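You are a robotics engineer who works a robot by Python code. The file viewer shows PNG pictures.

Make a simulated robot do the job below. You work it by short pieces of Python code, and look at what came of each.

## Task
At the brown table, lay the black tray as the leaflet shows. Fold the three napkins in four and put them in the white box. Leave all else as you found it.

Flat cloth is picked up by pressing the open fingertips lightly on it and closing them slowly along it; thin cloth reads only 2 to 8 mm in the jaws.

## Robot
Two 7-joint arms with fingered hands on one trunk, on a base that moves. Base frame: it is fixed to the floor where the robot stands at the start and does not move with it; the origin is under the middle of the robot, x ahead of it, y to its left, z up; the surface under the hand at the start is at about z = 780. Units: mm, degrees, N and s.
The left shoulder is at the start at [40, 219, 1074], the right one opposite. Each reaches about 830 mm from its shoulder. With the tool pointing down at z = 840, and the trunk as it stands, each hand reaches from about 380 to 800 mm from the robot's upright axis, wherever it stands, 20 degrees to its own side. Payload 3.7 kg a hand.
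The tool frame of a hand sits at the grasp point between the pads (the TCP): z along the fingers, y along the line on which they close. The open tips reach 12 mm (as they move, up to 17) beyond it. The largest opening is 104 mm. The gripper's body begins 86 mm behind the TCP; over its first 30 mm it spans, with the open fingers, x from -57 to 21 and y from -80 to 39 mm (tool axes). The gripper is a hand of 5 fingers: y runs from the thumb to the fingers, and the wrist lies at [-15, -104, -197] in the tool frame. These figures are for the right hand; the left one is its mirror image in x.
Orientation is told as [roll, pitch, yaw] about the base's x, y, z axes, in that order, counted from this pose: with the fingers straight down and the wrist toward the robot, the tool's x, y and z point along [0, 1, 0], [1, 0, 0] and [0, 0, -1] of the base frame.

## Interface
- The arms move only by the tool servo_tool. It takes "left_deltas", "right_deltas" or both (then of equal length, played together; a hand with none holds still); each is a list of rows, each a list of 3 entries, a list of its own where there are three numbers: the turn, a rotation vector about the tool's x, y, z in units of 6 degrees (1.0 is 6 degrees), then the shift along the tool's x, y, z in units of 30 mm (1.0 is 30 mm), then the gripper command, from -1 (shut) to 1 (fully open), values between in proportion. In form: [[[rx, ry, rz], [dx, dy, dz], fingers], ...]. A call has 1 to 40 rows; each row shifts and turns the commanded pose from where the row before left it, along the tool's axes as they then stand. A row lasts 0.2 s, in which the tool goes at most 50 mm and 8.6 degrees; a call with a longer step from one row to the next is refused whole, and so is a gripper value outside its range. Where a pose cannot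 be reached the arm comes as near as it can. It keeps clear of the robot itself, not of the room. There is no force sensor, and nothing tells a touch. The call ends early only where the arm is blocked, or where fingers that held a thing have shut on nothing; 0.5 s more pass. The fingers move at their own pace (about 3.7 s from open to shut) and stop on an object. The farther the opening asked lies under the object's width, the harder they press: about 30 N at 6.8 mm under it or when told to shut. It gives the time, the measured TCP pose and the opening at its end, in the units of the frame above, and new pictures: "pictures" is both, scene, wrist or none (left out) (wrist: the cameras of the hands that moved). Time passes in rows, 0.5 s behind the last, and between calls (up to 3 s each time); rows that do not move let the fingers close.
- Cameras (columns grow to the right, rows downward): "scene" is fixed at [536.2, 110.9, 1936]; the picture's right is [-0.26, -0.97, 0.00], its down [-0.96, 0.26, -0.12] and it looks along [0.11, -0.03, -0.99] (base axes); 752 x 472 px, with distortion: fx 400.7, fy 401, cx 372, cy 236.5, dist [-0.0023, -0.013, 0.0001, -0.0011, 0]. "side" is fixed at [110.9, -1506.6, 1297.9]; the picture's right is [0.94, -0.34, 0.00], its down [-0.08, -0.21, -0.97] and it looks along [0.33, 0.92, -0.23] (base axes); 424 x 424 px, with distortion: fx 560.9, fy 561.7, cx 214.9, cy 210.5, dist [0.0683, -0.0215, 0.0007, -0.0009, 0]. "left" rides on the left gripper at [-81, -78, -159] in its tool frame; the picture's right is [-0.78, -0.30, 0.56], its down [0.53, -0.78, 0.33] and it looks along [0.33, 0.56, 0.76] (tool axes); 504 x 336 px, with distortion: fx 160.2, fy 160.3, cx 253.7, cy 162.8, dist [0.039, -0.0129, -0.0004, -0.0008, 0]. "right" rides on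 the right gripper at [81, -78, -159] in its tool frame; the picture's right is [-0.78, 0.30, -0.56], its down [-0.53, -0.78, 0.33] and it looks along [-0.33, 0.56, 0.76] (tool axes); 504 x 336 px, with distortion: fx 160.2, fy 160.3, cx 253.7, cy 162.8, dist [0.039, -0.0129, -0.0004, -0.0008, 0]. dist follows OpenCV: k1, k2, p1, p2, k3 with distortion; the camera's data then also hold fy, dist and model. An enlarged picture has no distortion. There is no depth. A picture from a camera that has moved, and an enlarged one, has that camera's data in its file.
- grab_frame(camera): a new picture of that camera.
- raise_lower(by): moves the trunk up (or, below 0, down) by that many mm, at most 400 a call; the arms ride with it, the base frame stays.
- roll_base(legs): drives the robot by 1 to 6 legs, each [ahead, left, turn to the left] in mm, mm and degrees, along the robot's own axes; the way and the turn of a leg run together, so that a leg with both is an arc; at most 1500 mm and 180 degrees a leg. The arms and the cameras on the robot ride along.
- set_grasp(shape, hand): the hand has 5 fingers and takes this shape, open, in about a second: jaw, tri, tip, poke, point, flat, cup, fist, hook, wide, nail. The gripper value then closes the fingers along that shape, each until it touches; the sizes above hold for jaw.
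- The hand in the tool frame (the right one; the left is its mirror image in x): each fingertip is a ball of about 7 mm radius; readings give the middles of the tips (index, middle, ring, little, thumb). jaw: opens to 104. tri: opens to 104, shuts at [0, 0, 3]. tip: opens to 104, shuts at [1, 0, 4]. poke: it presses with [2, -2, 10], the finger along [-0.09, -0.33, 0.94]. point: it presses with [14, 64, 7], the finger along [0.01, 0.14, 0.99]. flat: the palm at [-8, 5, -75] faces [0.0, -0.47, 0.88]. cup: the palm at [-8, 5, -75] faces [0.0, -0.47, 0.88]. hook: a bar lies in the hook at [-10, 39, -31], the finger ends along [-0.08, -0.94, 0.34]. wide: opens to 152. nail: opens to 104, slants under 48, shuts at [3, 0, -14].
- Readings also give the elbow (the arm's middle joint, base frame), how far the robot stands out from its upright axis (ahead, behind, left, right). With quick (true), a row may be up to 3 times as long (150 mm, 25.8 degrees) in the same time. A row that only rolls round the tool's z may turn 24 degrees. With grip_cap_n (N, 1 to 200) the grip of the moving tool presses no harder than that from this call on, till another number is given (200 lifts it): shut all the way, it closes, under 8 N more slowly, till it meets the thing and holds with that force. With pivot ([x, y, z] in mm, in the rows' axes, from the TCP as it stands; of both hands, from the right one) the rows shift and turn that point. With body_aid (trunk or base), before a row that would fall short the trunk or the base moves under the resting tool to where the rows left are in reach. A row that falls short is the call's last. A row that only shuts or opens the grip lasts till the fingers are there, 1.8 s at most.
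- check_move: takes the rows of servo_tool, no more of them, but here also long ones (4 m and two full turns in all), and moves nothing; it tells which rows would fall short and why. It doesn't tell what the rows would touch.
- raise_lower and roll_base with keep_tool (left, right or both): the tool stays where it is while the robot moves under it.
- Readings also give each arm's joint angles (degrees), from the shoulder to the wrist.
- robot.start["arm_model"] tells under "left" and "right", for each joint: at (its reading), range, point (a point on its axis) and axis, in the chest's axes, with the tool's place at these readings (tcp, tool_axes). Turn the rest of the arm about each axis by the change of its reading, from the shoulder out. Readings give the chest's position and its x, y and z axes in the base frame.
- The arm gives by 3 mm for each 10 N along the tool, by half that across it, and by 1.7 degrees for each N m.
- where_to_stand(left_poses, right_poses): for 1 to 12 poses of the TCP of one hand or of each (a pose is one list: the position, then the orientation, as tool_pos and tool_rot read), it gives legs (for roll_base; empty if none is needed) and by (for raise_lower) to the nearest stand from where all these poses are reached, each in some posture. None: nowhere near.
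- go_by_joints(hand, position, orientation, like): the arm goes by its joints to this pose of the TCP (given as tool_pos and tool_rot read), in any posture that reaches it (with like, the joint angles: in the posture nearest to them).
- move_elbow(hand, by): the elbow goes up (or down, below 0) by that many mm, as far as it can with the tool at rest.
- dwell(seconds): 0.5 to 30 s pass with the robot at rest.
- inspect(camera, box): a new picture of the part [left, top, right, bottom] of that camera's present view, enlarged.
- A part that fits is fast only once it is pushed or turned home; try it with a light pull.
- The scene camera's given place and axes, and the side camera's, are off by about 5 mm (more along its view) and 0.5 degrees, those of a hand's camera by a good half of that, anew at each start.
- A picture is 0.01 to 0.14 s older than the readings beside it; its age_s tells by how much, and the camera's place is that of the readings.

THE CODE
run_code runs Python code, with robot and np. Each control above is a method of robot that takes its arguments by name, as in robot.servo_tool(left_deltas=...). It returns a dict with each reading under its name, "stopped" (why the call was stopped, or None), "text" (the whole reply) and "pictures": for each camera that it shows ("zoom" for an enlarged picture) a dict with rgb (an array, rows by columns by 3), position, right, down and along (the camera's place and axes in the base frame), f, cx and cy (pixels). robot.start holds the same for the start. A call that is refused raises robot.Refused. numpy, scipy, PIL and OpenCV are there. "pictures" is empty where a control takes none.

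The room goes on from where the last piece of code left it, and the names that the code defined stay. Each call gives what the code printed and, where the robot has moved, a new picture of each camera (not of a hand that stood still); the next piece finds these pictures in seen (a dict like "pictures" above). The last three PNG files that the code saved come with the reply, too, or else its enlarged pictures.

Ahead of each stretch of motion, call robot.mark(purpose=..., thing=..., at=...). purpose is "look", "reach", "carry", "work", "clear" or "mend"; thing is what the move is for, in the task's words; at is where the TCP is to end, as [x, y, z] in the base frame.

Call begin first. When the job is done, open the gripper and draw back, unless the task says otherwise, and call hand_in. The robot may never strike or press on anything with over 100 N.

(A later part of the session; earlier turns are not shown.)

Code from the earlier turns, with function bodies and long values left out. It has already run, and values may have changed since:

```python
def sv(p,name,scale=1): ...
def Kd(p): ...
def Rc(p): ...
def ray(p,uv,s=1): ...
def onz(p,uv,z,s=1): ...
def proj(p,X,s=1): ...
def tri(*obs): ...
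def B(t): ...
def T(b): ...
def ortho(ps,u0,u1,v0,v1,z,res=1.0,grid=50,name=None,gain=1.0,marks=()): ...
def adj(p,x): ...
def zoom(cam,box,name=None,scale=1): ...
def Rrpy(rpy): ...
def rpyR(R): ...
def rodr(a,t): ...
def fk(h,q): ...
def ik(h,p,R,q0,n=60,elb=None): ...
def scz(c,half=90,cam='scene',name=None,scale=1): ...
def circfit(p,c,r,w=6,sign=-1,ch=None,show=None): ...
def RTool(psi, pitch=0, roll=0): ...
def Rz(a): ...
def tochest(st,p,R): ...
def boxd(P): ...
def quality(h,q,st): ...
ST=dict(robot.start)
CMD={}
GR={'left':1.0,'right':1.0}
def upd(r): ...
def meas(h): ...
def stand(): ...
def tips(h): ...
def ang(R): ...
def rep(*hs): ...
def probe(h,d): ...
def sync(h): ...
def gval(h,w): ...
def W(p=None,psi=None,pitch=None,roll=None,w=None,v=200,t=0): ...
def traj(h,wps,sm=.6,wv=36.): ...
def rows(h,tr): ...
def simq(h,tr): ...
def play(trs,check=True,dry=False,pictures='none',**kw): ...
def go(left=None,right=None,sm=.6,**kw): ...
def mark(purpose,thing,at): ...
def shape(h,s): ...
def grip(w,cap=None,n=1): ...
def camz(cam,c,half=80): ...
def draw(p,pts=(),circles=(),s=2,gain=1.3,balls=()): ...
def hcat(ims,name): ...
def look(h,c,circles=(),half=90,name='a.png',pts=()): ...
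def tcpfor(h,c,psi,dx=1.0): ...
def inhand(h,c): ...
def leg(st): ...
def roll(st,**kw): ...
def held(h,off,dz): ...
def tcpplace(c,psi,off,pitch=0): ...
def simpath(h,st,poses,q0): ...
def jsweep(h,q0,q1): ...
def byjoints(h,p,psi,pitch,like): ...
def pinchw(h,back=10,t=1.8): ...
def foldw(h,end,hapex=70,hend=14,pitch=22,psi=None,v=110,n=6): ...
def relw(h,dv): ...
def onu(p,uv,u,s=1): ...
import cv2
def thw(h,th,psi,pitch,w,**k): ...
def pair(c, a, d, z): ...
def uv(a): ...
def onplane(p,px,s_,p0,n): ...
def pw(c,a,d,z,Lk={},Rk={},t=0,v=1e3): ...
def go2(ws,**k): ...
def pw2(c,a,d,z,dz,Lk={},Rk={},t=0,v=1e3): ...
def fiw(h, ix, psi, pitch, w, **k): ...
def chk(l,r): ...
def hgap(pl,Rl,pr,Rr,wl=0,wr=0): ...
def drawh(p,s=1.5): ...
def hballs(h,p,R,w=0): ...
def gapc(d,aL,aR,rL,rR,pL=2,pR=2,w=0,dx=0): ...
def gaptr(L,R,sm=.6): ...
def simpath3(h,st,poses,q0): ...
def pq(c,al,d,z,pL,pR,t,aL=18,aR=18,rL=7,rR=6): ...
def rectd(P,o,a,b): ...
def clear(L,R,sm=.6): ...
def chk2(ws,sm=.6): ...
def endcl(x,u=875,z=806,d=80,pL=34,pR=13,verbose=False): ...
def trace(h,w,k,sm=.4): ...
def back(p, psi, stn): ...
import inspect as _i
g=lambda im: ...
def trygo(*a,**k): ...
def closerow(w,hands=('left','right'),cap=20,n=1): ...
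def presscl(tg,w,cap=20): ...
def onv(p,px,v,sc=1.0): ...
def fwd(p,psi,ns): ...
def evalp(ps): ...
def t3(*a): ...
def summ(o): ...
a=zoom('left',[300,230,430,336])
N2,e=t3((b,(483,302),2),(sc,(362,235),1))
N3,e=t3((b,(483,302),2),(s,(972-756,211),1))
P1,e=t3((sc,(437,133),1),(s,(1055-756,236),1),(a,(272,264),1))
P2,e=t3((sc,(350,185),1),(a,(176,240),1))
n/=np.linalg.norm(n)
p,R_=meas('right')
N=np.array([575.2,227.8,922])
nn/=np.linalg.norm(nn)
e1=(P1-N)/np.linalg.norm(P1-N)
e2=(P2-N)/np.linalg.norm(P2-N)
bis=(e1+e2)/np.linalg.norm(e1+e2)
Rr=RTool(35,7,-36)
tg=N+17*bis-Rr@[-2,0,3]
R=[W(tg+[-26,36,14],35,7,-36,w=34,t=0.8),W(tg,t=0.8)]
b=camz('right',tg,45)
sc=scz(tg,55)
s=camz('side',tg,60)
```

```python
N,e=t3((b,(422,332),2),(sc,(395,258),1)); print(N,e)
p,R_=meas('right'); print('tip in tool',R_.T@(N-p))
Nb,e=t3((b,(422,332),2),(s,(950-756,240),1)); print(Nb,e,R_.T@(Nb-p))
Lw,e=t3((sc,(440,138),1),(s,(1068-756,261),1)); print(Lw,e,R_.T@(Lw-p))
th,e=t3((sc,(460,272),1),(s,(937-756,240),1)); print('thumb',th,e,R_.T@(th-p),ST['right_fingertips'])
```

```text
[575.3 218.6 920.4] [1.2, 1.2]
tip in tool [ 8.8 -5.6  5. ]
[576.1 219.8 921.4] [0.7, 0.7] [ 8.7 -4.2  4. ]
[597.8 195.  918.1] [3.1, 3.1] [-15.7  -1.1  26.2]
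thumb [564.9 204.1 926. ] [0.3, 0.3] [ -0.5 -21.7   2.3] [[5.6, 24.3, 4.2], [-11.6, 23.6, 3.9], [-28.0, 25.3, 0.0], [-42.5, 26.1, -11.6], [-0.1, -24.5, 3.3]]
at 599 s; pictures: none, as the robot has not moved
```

```python
tg=CMD['right'][0]+CMD['right'][1]@[-5.5,-3,0]
trygo(right=[W(tg,w=22,t=0.4)],sm=.2)
closerow(0,hands=('right',),cap=14)
rep('right'); print(ST['right_fingertips'])
b=camz('right',tg,40); sc=scz(tg,55); s=camz('side',tg,60)
sv(g(b['rgb']),'a.png'); hcat([g(sc['rgb']),g(s['rgb'])],'b.png')
print(np.linalg.norm(meas('left')[0]-meas('right')[0]))
```

```text
right at [581.1 211.7 932.8] psi,pitch,roll [ 35.1   7.  -35.9] cmd-meas [-0.1 -0.1  0.2] w 0.0 q [74, 12, -83, 100, 19, -90, 37] elbow [ 379.  -65. 1061.]
t 603.5 stand [  38.6  199.8    0.  1147.8]
[[6.1, 3.3, 3.9], [-11.0, 1.6, 5.5], [-27.8, 0.5, -0.3], [-42.4, 1.5, -11.6], [0.4, -6.2, 5.0]]
210.7519157682795
at 604 s; pictures: scene, right, side, a.png, b.png
```

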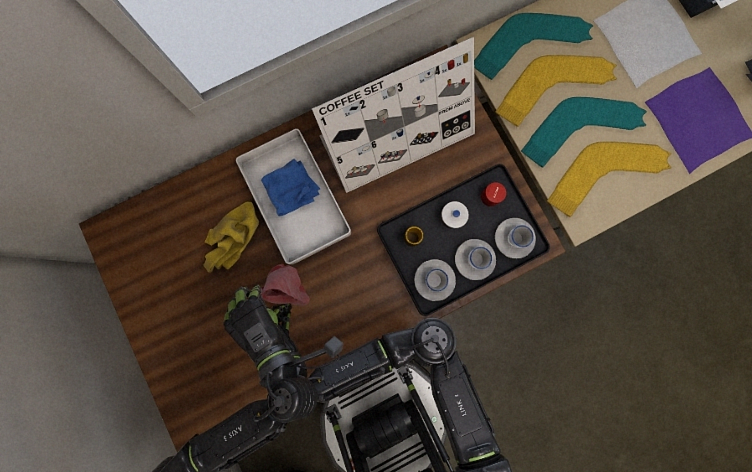

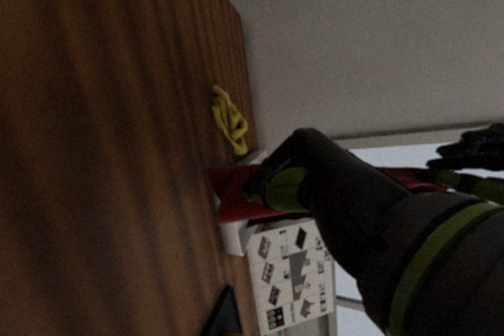

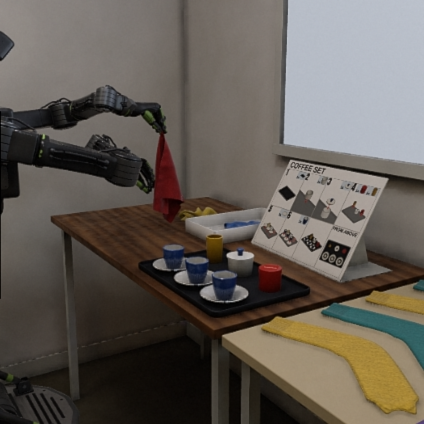

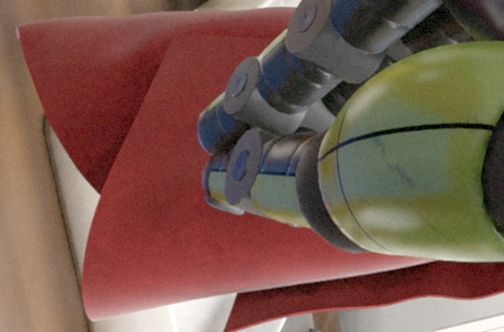

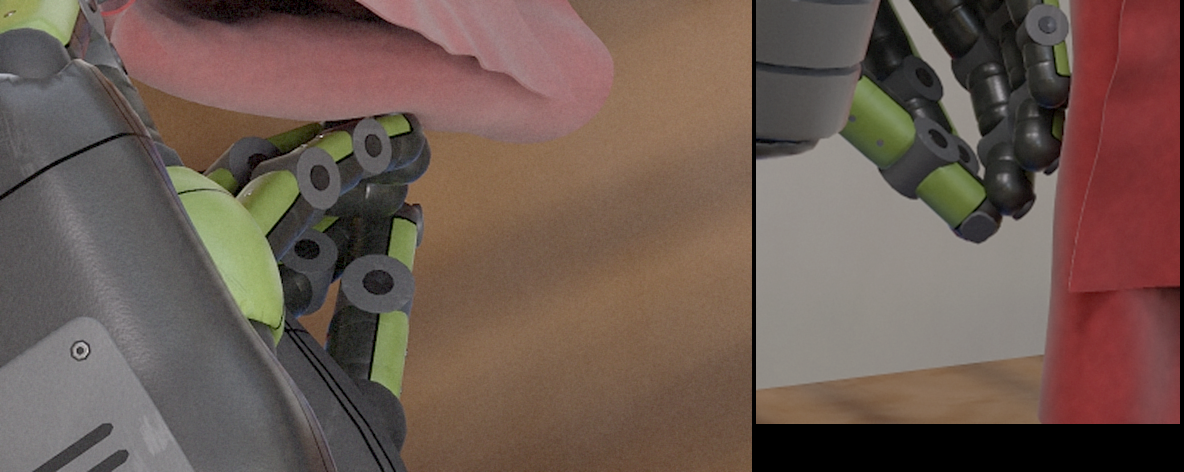

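```python
c0=(630,200,960)
s=camz('side',c0,200); sc=scz((625,200,930),110); a=zoom('left',[250,180,450,336])
sv(cv2.resize(g(s['rgb']),None,fx=1.9,fy=1.9),'a.png'); sv(cv2.resize(g(sc['rgb']),None,fx=1.3,fy=1.3),'b.png'); sv(cv2.resize(g(a['rgb']),None,fx=1.8,fy=1.8),'c.png')
```

```text
at 607 s; pictures: a.png, b.png, c.png
```

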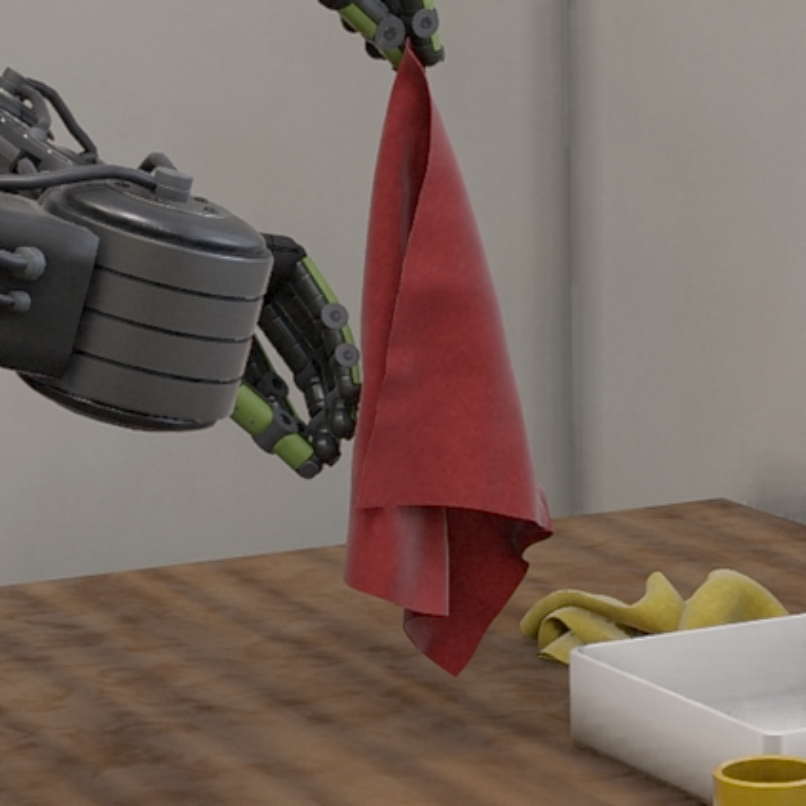

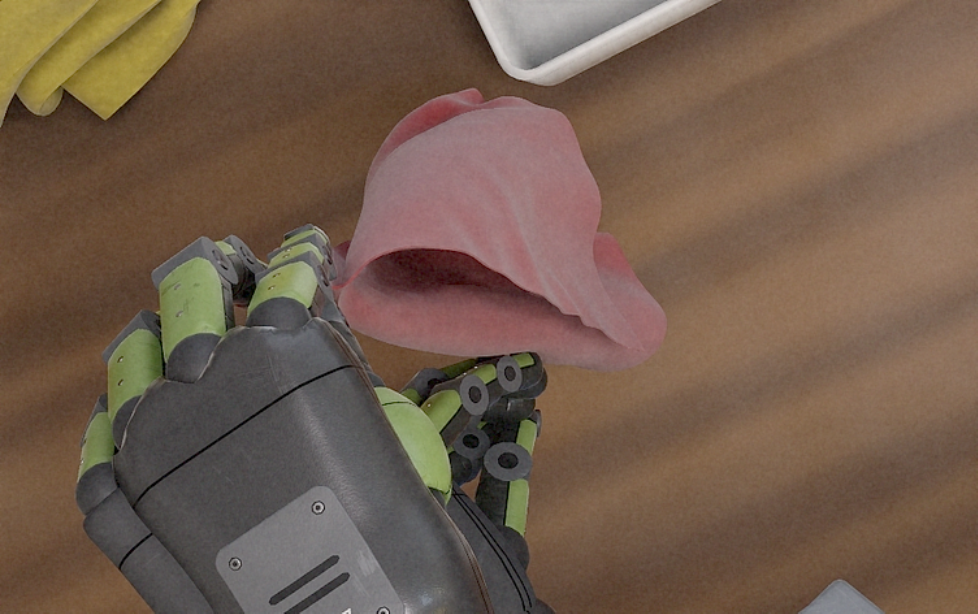

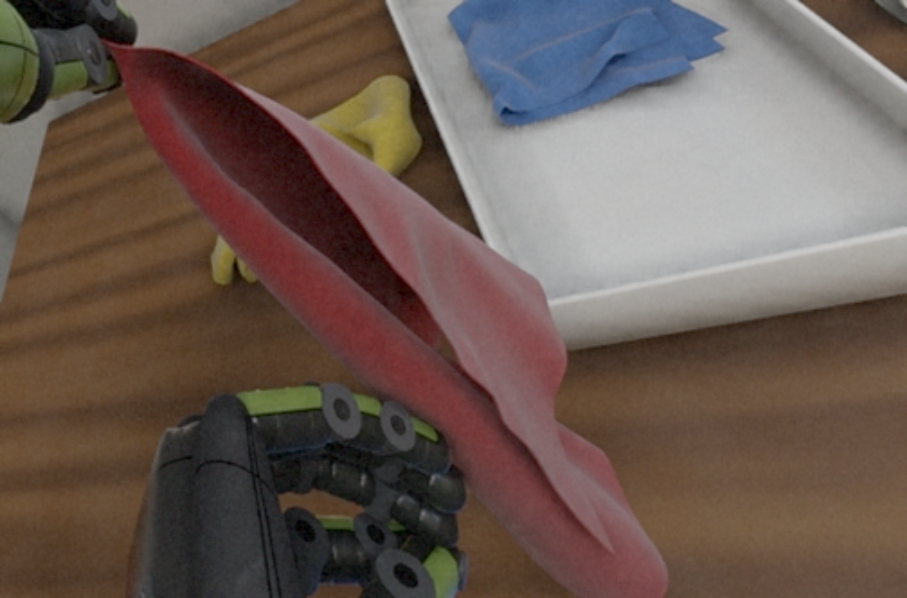

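```python
R=[W((548,205,945),28,8,-25,w=20,t=0.6),W((505,150,950),-10,10,25,w=34,t=1.6)]
print(gaptr(None,R,.5)); go(right=R,sm=.5,dry=True)
trygo(right=R,sm=.5)
robot.dwell(seconds=0.5)
rep('right')
c0=(630,200,960)
s=camz('side',c0,200); sc=scz((625,200,930),110); a=zoom('left',[250,180,450,336]); b=camz('right',(610,190,920),130)
hcat([g(s['rgb']),g(b['rgb'])],'a.png'); sv(cv2.resize(g(sc['rgb']),None,fx=1.3,fy=1.3),'b.png'); sv(cv2.resize(g(a['rgb']),None,fx=1.8,fy=1.8),'c.png')
```

```text
('gap', 28.6, (78, 78), 'row', 5, 'of', 14)
right 14 rows; sim (array([ 47.,  32., -53., 129.,  21., -89.,  84.]), array([ 15.2, 118.6, 968.4]), np.float64(0.1))
every row is in reach
right 
right at [504.9 149.2 950.6] psi,pitch,roll [-10.    9.7  25.1] cmd-meas [ 0.1  0.8 -0.6] w 32.4 q [48, 33, -53, 129, 22, -89, 84] elbow [ 289. -176.  971.]
t 613.8 stand [  38.6  199.8    0.  1147.4]
at 615 s; pictures: scene, right, side, a.png, b.png, c.png
```

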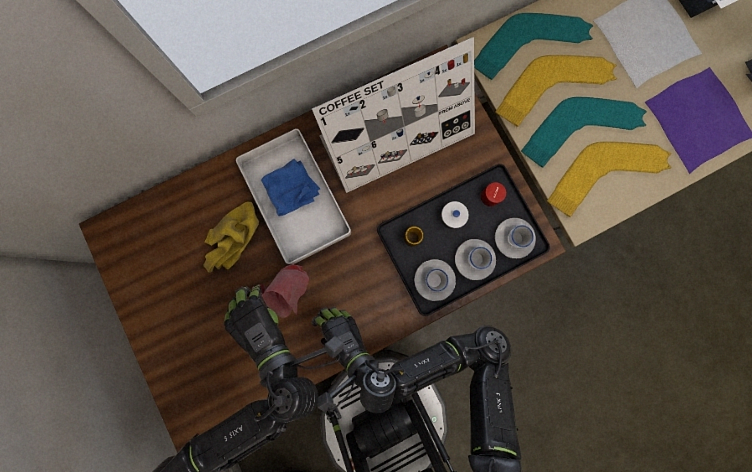

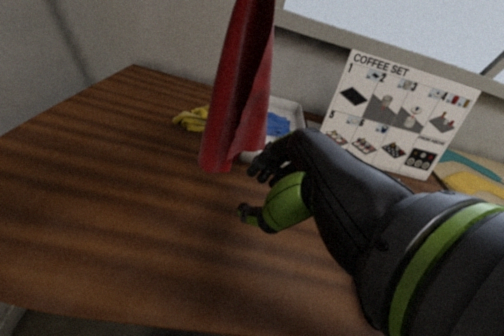

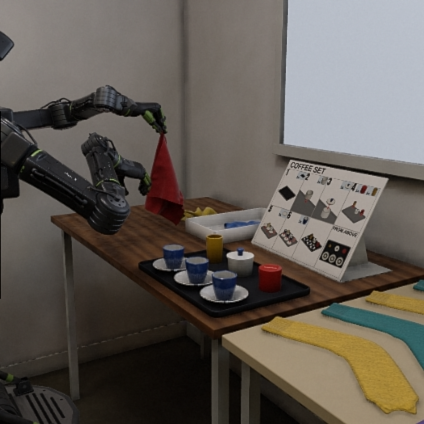

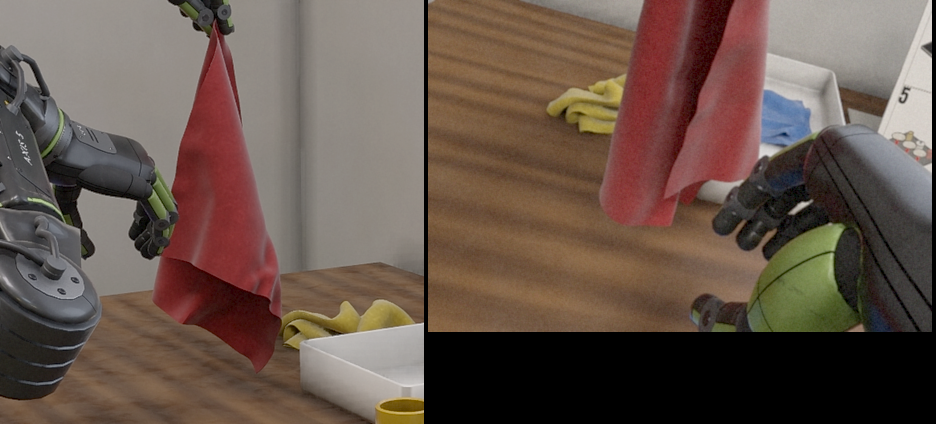

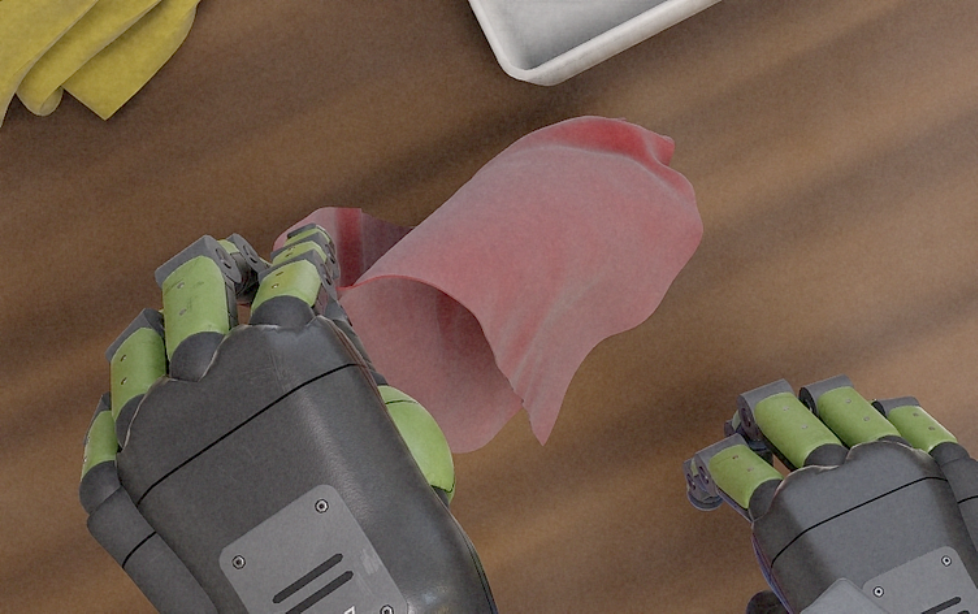

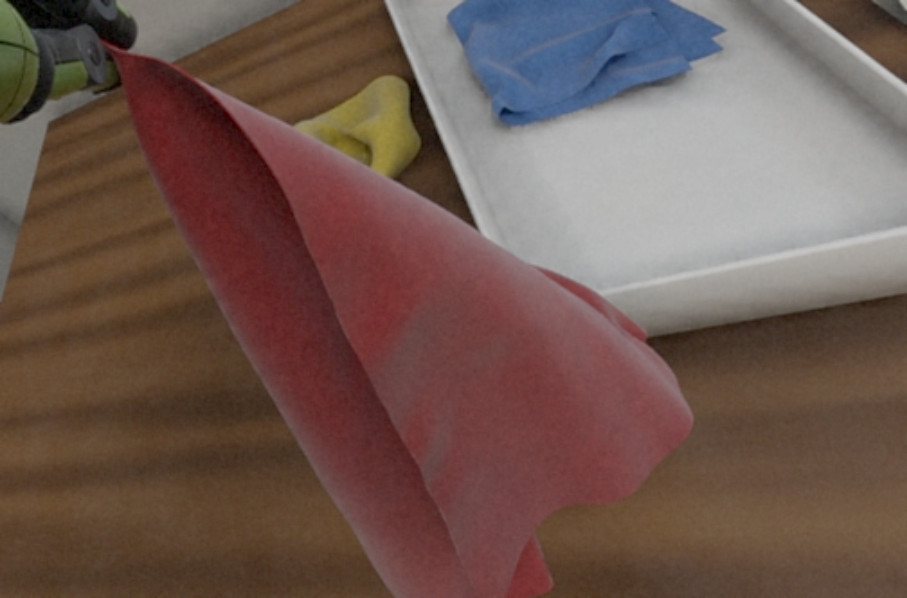

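```python
shape('right','tip') if list(_i.signature(shape).parameters)[0] in('h','hand') else shape('tip','right')
print(ST['right_fingertips'],ST['right_grip_width'],GR)
b=robot.grab_frame(camera='right')['pictures']['right']; s=camz('side',(505,150,980),110); sc=scz((505,150,960),110)
hcat([g(b['rgb']),g(s['rgb'])],'a.png'); sv(g(sc['rgb']),'b.png')
```

```text
[[0.0, 54.6, 2.6], [-9.7, -3.8, -44.8], [-26.2, -6.6, -52.4], [-37.2, -8.8, -57.8], [0.1, -58.9, 2.2]] 99.9 {'left': -1.0, 'right': 1.0}
at 620 s; pictures: scene, right, side, a.png, b.png
```

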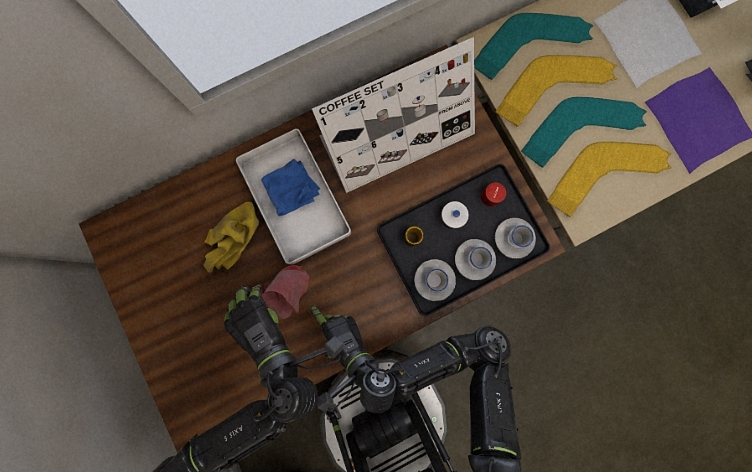

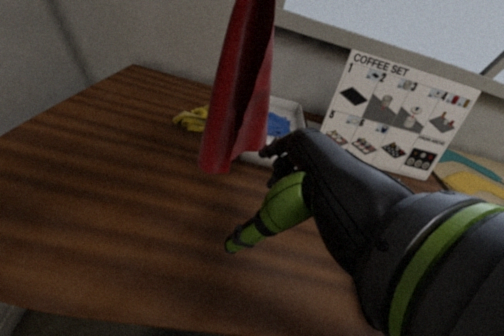

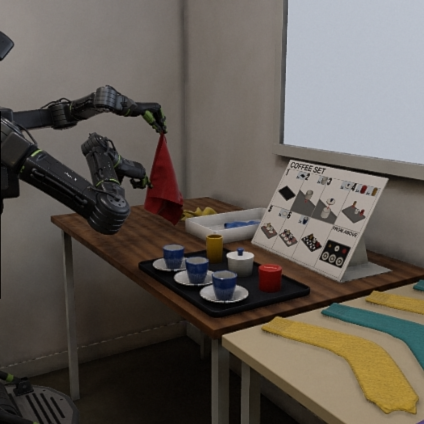

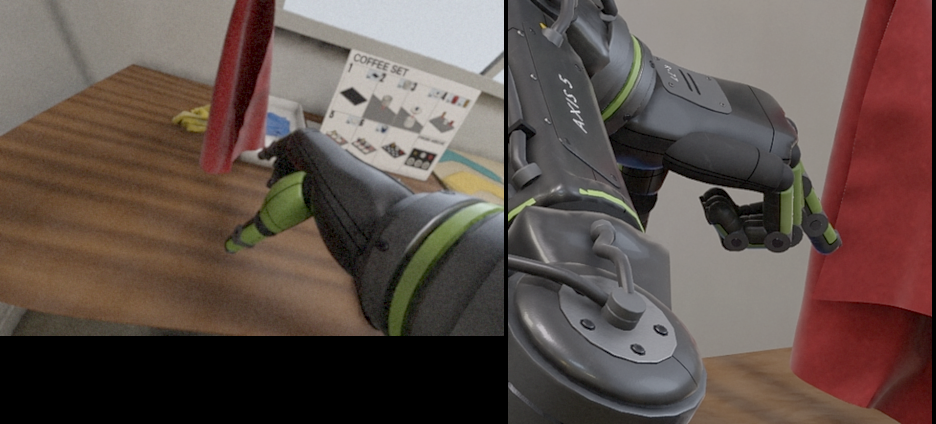

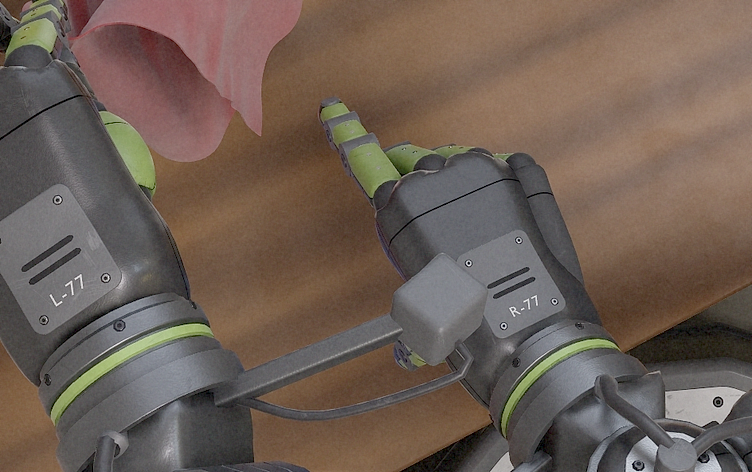

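```python
c1=(590,225,925)
b=camz('right',c1,70); sc=scz(c1,70); s=camz('side',c1,80)
sv(cv2.resize(g(b['rgb']),None,fx=1.6,fy=1.6),'a.png'); sv(g(sc['rgb']),'b.png'); sv(cv2.resize(g(s['rgb']),None,fx=1.6,fy=1.6),'c.png')
```

```text
at 621 s; pictures: a.png, b.png, c.png
```

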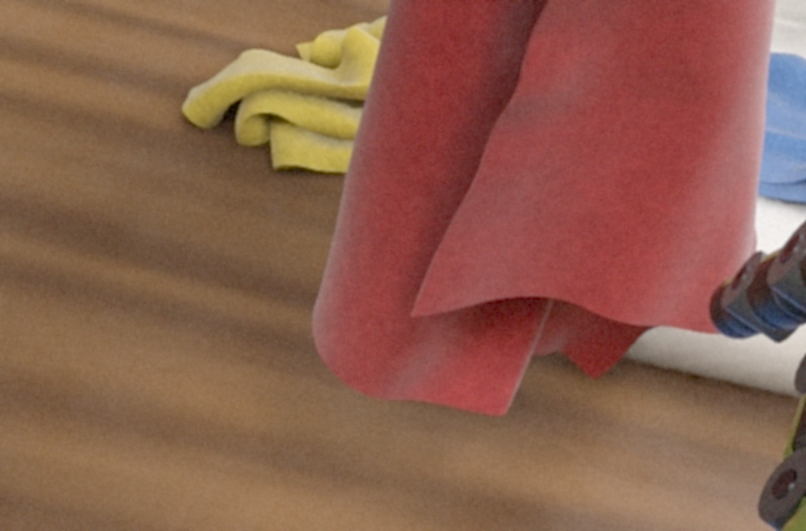

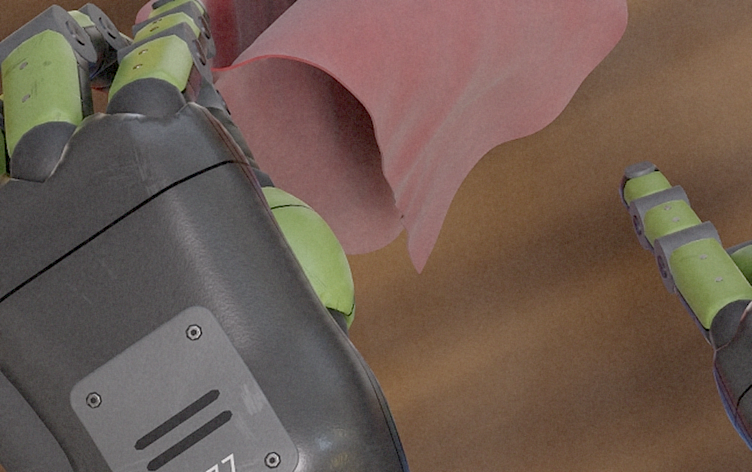

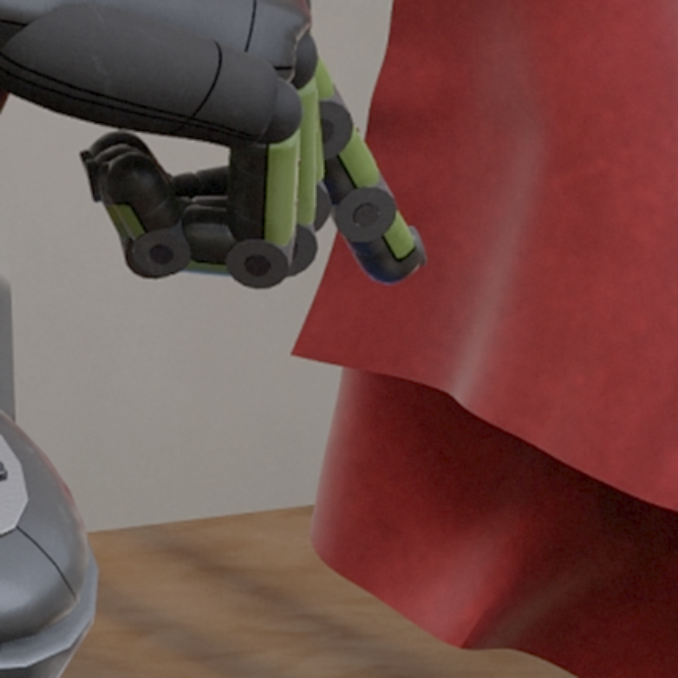

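```python
N,e=t3((b,(411,316),1.6),(sc,(420,273),1),(s,(292,354),1.6)); print('N',N,e)
P1,e=t3((b,(545,298),1.6),(sc,(492,148),1),(s,(452,394),1.6)); print('lower',P1,e)
P2,e=t3((b,(490,135),1.6),(sc,(395,195),1),(s,(368,135),1.6)); print('upper',P2,e)
Lb,e=t3((b,(345,380),1.6),(sc,(365,254),1),(s,(313,545),1.6)); print('lobe bottom near',Lb,e)
Lc,e=t3((b,(505,415),1.6),(s,(463,647),1.6)); print('lobe crease',Lc,e)
nn=np.cross(P1-N,P2-N); nn/=np.linalg.norm(nn); nn*=np.sign(nn[0]); print(np.round(nn*100))
e1=(P1-N)/np.linalg.norm(P1-N); e2=(P2-N)/np.linalg.norm(P2-N); bis=(e1+e2)/np.linalg.norm(e1+e2); print(np.round(bis*100))
top=meas('left')[0]
for z in (920,940,960): 
    x=Lb+(top-Lb)*(z-Lb[2])/(top[2]-Lb[2]); print(z,x,(x-N)@nn)
```

```text
N [574.2 218.  924.3] [0.3, 0.2, 0.3]
lower [598.4 185.6 917.4] [1.6, 1.4, 1.4]
upper [592.1 205.5 974.3] [2.6, 3.8, 3.2]
lobe bottom near [589.1 241.3 872.8] [1.0, 1.1, 0.4]
lobe crease [604.5 193.4 854.9] [0.5, 0.5]
[ 78.  61. -13.]
[ 59. -65.  48.]
920 [598.3 234.6 920. ] 29.471535539719337
940 [602.1 231.7 940. ] 28.221687873316665
960 [606.  228.9 960. ] 26.97184020691388
at 621 s; pictures: none, as the robot has not moved
```

```python
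hin=np.array([nn[1],-nn[0],0]); hin/=np.linalg.norm(hin); up=np.cross(hin,nn); up*=np.sign(up[2])
pp=N+15*hin+10*up; print(pp,np.round(up*100))
for ps,pi,rl in ((45,18,-62),(52,20,-62),(55,24,-60)):
    Rr=RTool(ps,pi,rl); w=22
    tg=pp+9.5*nn-Rr@[0,w/2+7,3]
    R=[W((500,175,965),15,16,-15,w=50,t=1.4),W(tg-45*hin-6*nn+[0,0,14],ps,pi,rl,w=w,t=1.7),W(tg,t=0.9)]
    print(ps,pi,rl,tg,np.round(Rr.T@nn*100),gaptr(None,R,.5),simq('right',traj('right',R,.5)))
```

```text
[584.4 207.  934.2] [10.  8. 99.]
45 18 -62 [577.6 202.2 928.8] [32. 90. 31.] ('gap', 57.0, (78, 78), 'row', 6, 'of', 23) (array([  77.,   10., -105.,  104.,   -6.,  -95.,   46.]), array([  8.3, 109.3, 971.5]), np.float64(0.3))
52 20 -62 [579.1 200.7 928.2] [28. 86. 42.] ('gap', 57.0, (78, 78), 'row', 6, 'of', 23) (array([  76.,   15., -106.,  107.,  -11.,  -88.,   47.]), array([  9. , 117. , 971.5]), np.float64(0.3))
55 24 -60 [580.  200.3 927.1] [29. 81. 50.] ('gap', 57.0, (78, 78), 'row', 6, 'of', 23) (array([  74.,   19., -105.,  109.,  -16.,  -83.,   50.]), array([  9.5, 122.1, 971.5]), np.float64(0.3))
at 621 s; pictures: none, as the robot has not moved
```

```python
ps,pi,rl=44,14,-61; Rr=RTool(ps,pi,rl); w=22
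tg=pp+9.5*nn-Rr@[0,w/2+7,3]
R=[W((498,178,950),17,16,-17,w=50,t=1.4),W(tg-42*hin-8*nn+[0,0,8],ps,pi,rl,w=w,t=1.6)]
mark('mend','red napkin',tg)
trygo(right=R,sm=.5,grip_cap_n=12)
rep('right'); print(ST['right_fingertips'])
b=camz('right',pp,55); sc=scz(pp,65); s=camz('side',pp,70)
sv(g(draw(b,[pp],[],balls=tips('right')[[0,4]])),'a.png'); hcat([g(sc['rgb']),g(s['rgb'])],'b.png')
```

```text
right at [545.6 231.2 939.3] psi,pitch,roll [ 43.9  13.9 -61. ] cmd-meas [-0.5 -0.7 -0.2] w 22.7 q [77, 4, -102, 105, -1, -103, 42] elbow [ 386.  -23. 1071.]
t 625.4 stand [  38.6  199.8    0.  1147.3]
[[0.3, 11.2, 1.6], [-9.9, -4.1, -49.0], [-24.6, -7.0, -57.4], [-35.6, -7.7, -62.2], [1.1, -13.3, 1.3]]
at 626 s; pictures: scene, right, side, a.png, b.png
```

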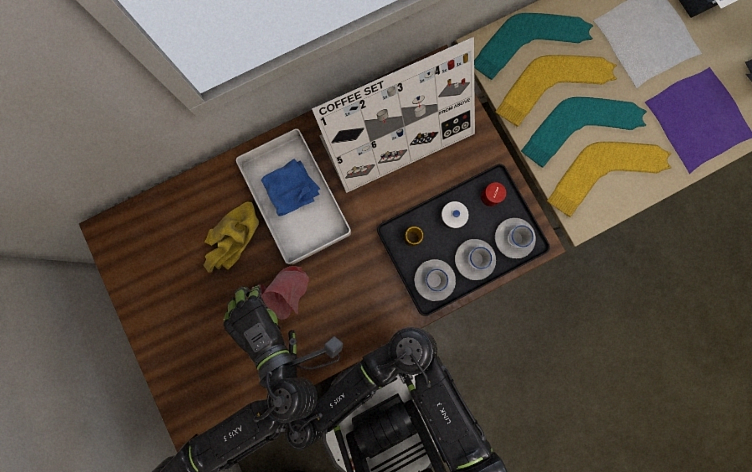

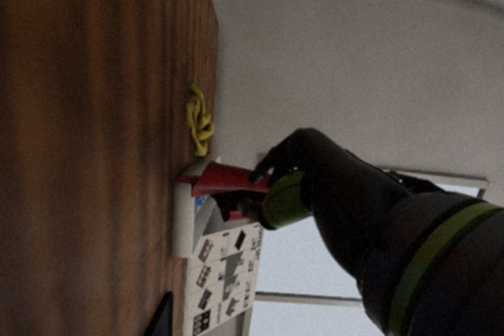

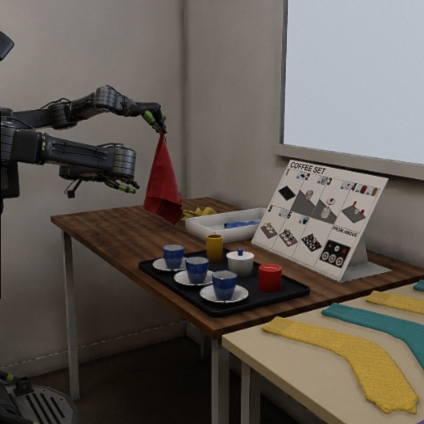

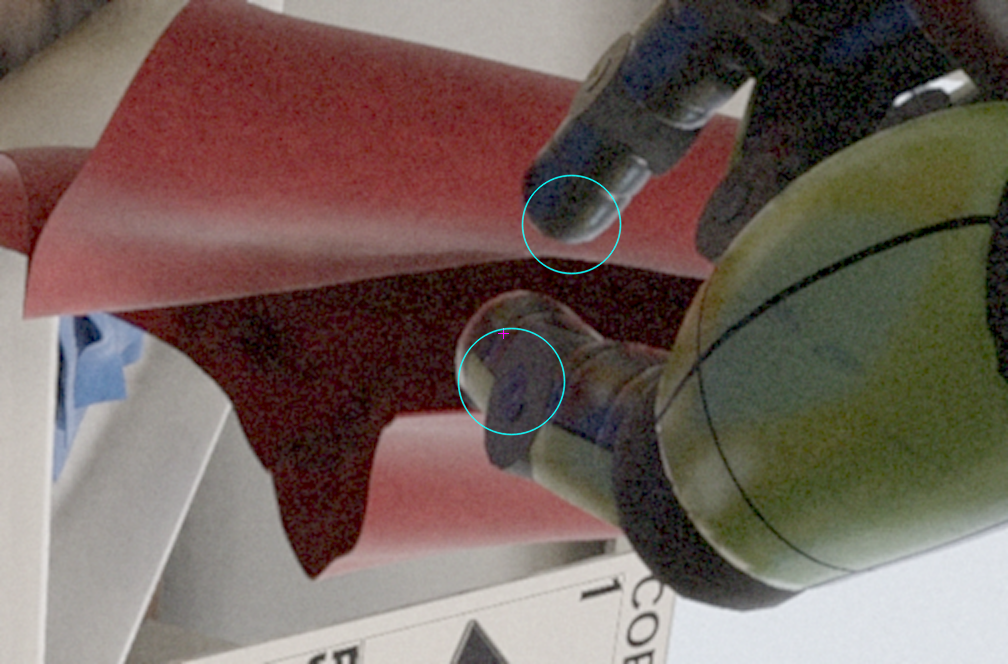

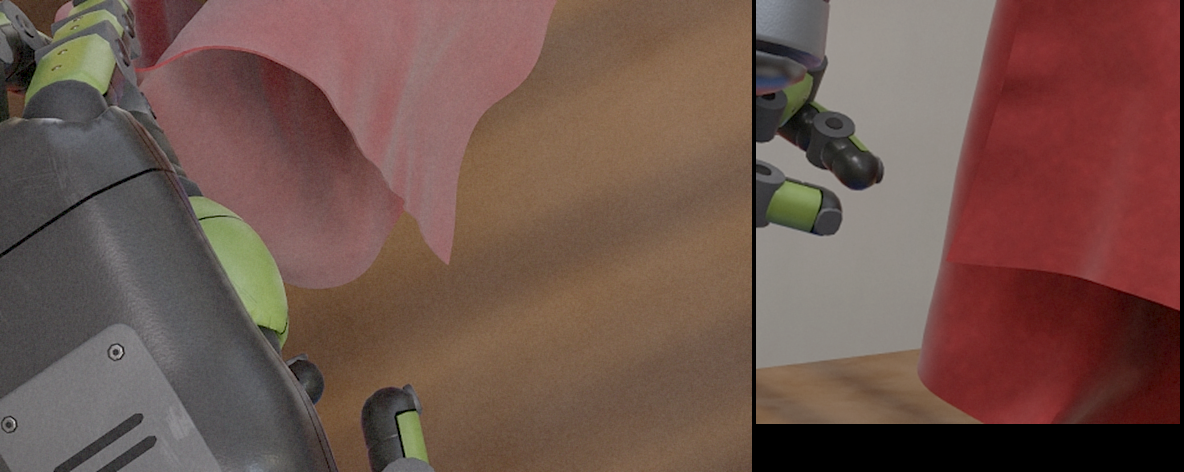

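```python
print('before',t3((sc,(449,265),1),(s,(948-756,262),1),(b,(400,414),2)))
def redtip(p,guess,r=40):
    return None
ims=[]
for k in range(3):
    sc=scz(pp,45); ims.append(cv2.resize(g(sc['rgb']),None,fx=.66,fy=.66)); print(sc.get('age_s'),ST['t'])
    if k<2: upd(robot.dwell(seconds=0.5))
hcat(ims,'a.png')
s=camz('side',pp,45); b=camz('right',pp,45)
hcat([g(sc['rgb']),g(s['rgb'])],'b.png'); sv(g(draw(b,[pp],[],balls=tips('right')[[0,4]])),'c.png')
```

```text
before (array([570.4, 196.5, 919.8]), [2.4, 1.7, 1.8])
0.071 625.4
0.125 627.0
0.119 627.7
at 629 s; pictures: scene, side, a.png, b.png, c.png
```

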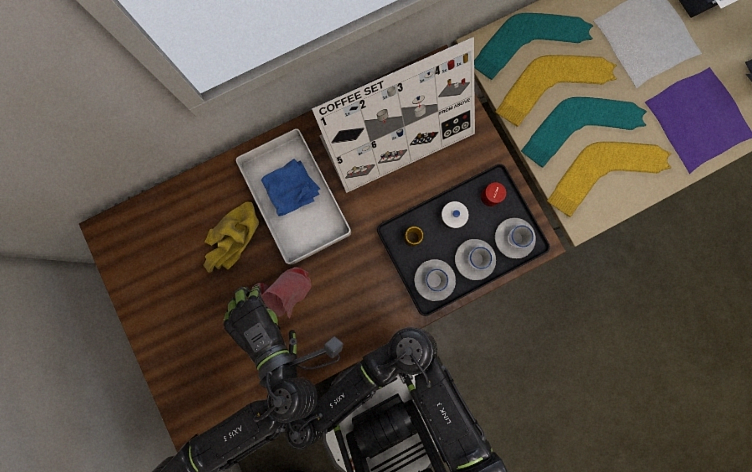

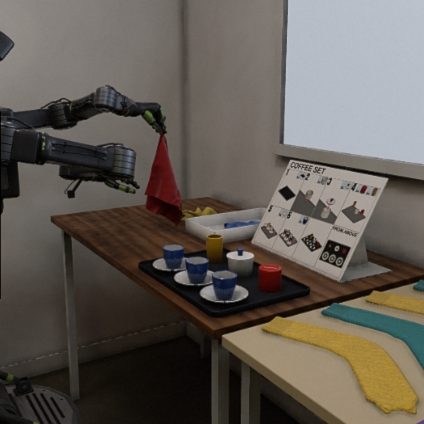

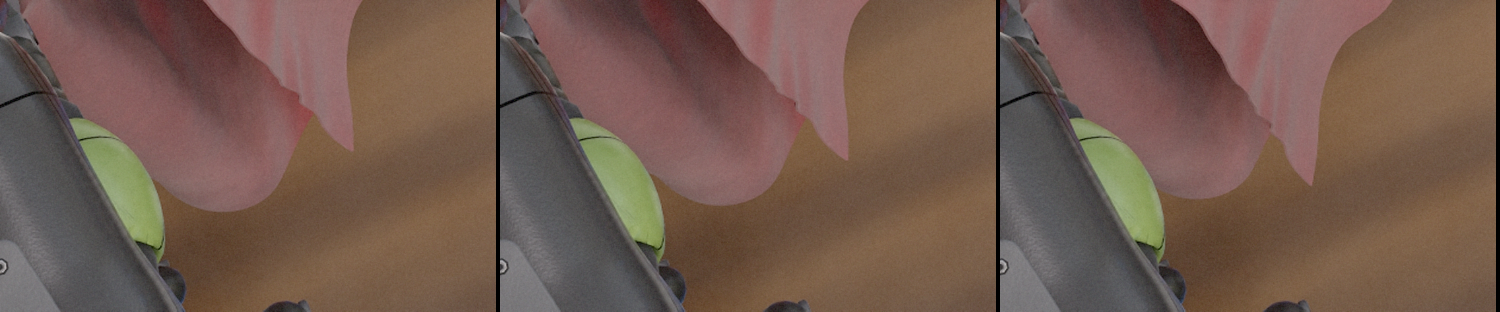

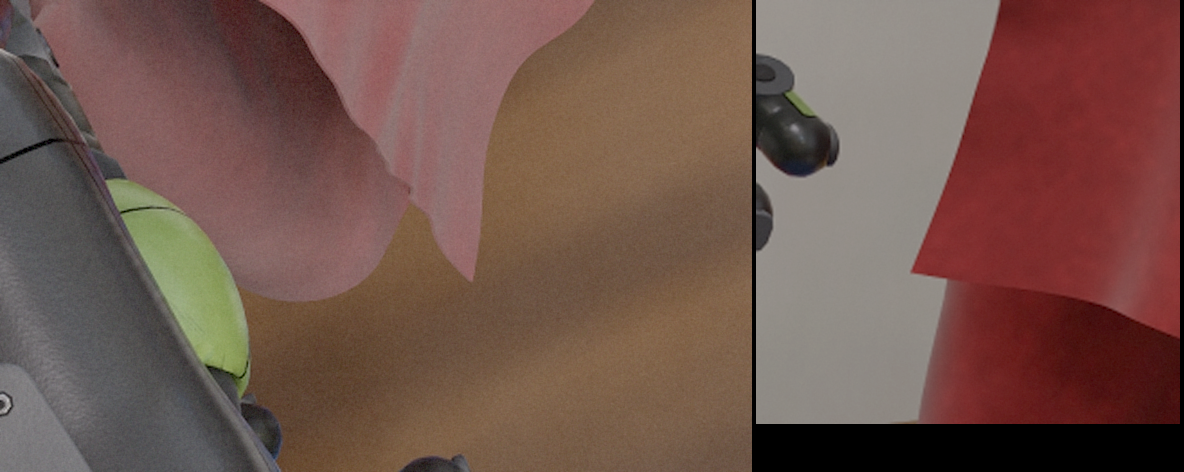

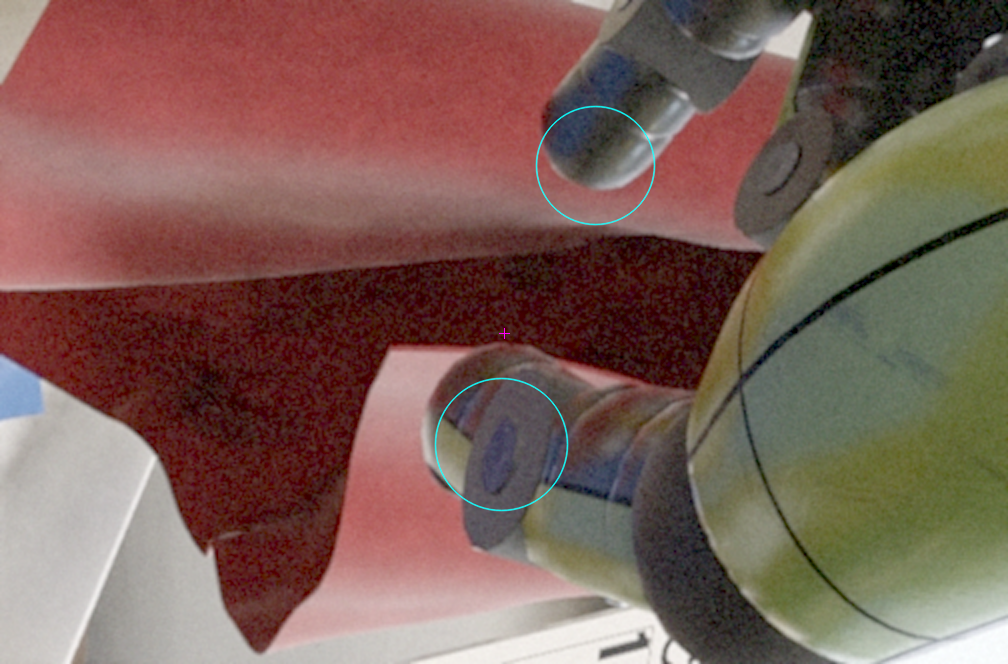

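```python
pl_=CMD['left'][0]; pr_=CMD['right'][0]
trygo(left=[W(pl_+[0,0,-48],t=0.9)],right=[W(pr_+[-3,0,-48],t=0.9)],sm=.5)
upd(robot.dwell(seconds=1.0))
pp=pp+[0,0,-48]
sc0=scz(pp,50)
s=camz('side',pp+[20,0,-30],110); b=camz('right',pp,50); s2=camz('side',pp,50); sc=scz(pp,50)
hcat([cv2.resize(g(sc0['rgb']),None,fx=.6,fy=.6),g(s['rgb']),g(s2['rgb'])],'a.png'); sv(g(sc['rgb']),'b.png'); sv(g(draw(b,[pp],[],balls=tips('right')[[0,4]])),'c.png')
```

```text
at 633 s; pictures: scene, right, left, side, a.png, b.png, c.png
```

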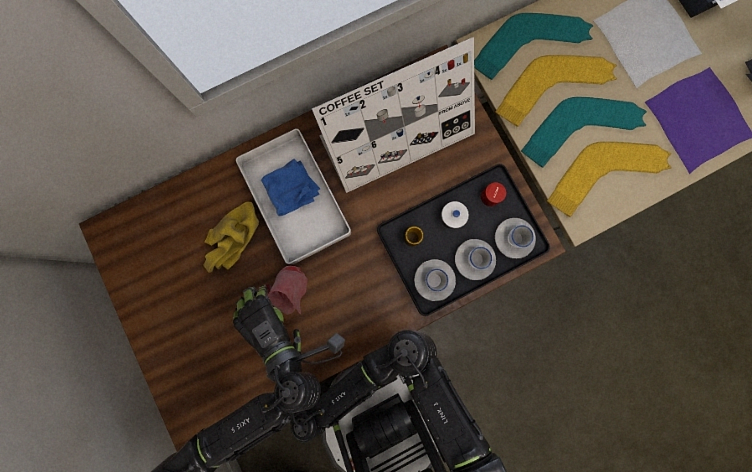

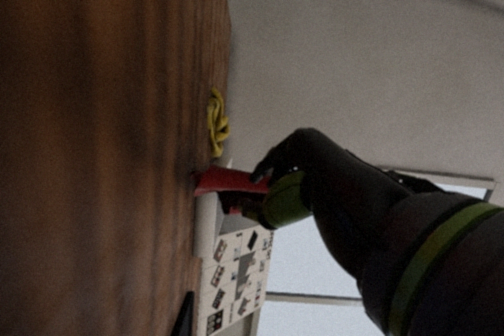

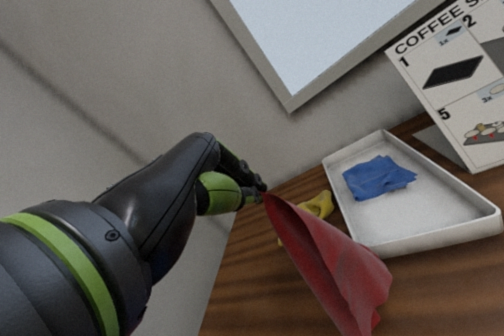

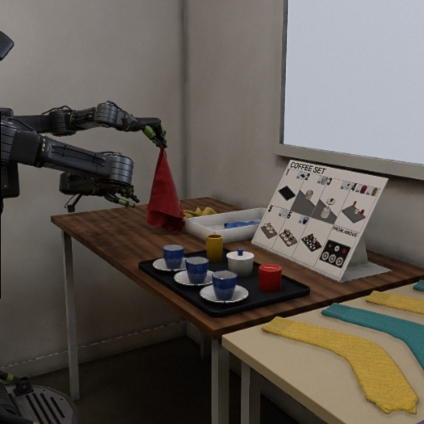

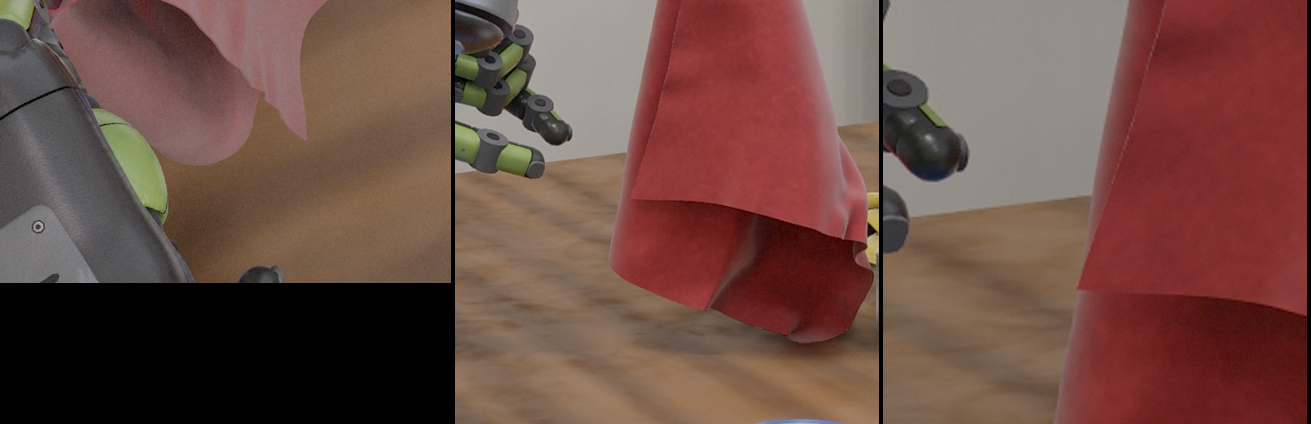

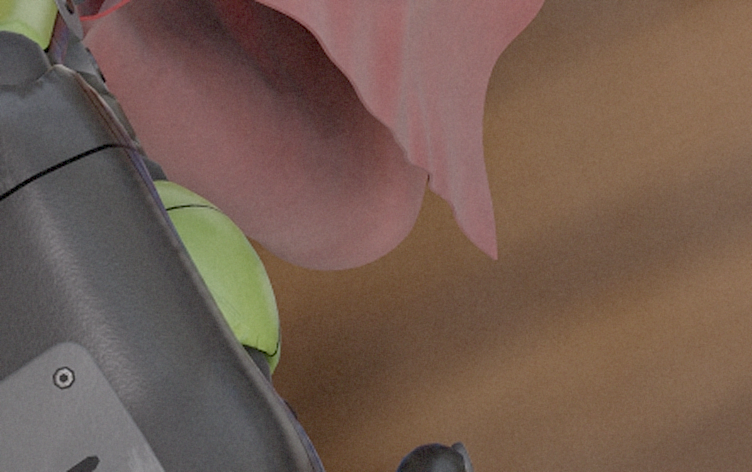

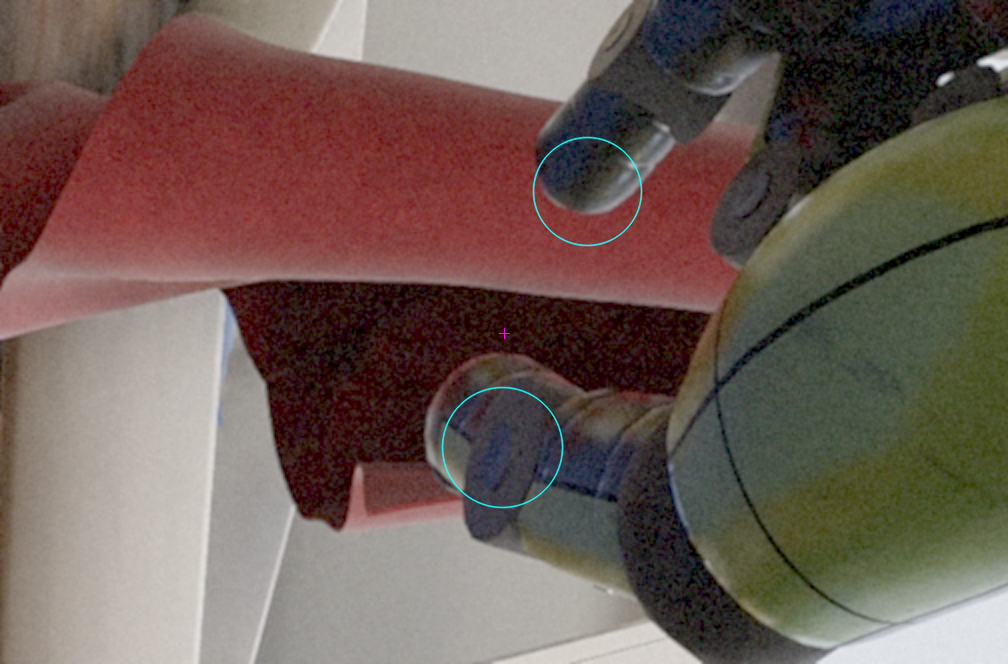

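```python
print(t3((sc,(497,261),1),(s2,(1078-883,289),1),(b,(365,513),2)))
def tipscene(z=872):
    p=scz(pp,50); im=p['rgb'].astype(float)
    m=((im[...,0]-im[...,1])>0.22*im[...,0])&((im[...,2]/np.maximum(im[...,1],1))>0.92)
    m=cv2.morphologyEx(m.astype(np.uint8),cv2.MORPH_OPEN,np.ones((3,3),np.uint8))
    m[:,:435]=0; ys,xs=np.nonzero(m); i=np.argmax(ys+0.1*xs)
    return p,(xs[i],ys[i]),T(onz(p,(xs[i],ys[i]),z)).round(1)
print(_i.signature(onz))
for k in range(4):
    p,px,X=tipscene(); print(px,X)
    if k<3: upd(robot.dwell(seconds=0.5))
b=camz('right',pp,50); s2=camz('side',pp,50); sc=scz(pp,50)
hcat([g(sc['rgb']),g(s2['rgb'])],'b.png'); sv(g(draw(b,[pp],[],balls=tips('right')[[0,4]])),'c.png')
```

```text
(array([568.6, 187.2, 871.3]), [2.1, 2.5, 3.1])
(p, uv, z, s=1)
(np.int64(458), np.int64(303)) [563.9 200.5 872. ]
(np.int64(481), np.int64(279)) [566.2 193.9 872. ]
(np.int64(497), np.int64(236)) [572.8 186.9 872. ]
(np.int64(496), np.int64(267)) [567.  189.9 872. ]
at 637 s; pictures: scene, side, b.png, c.png
```

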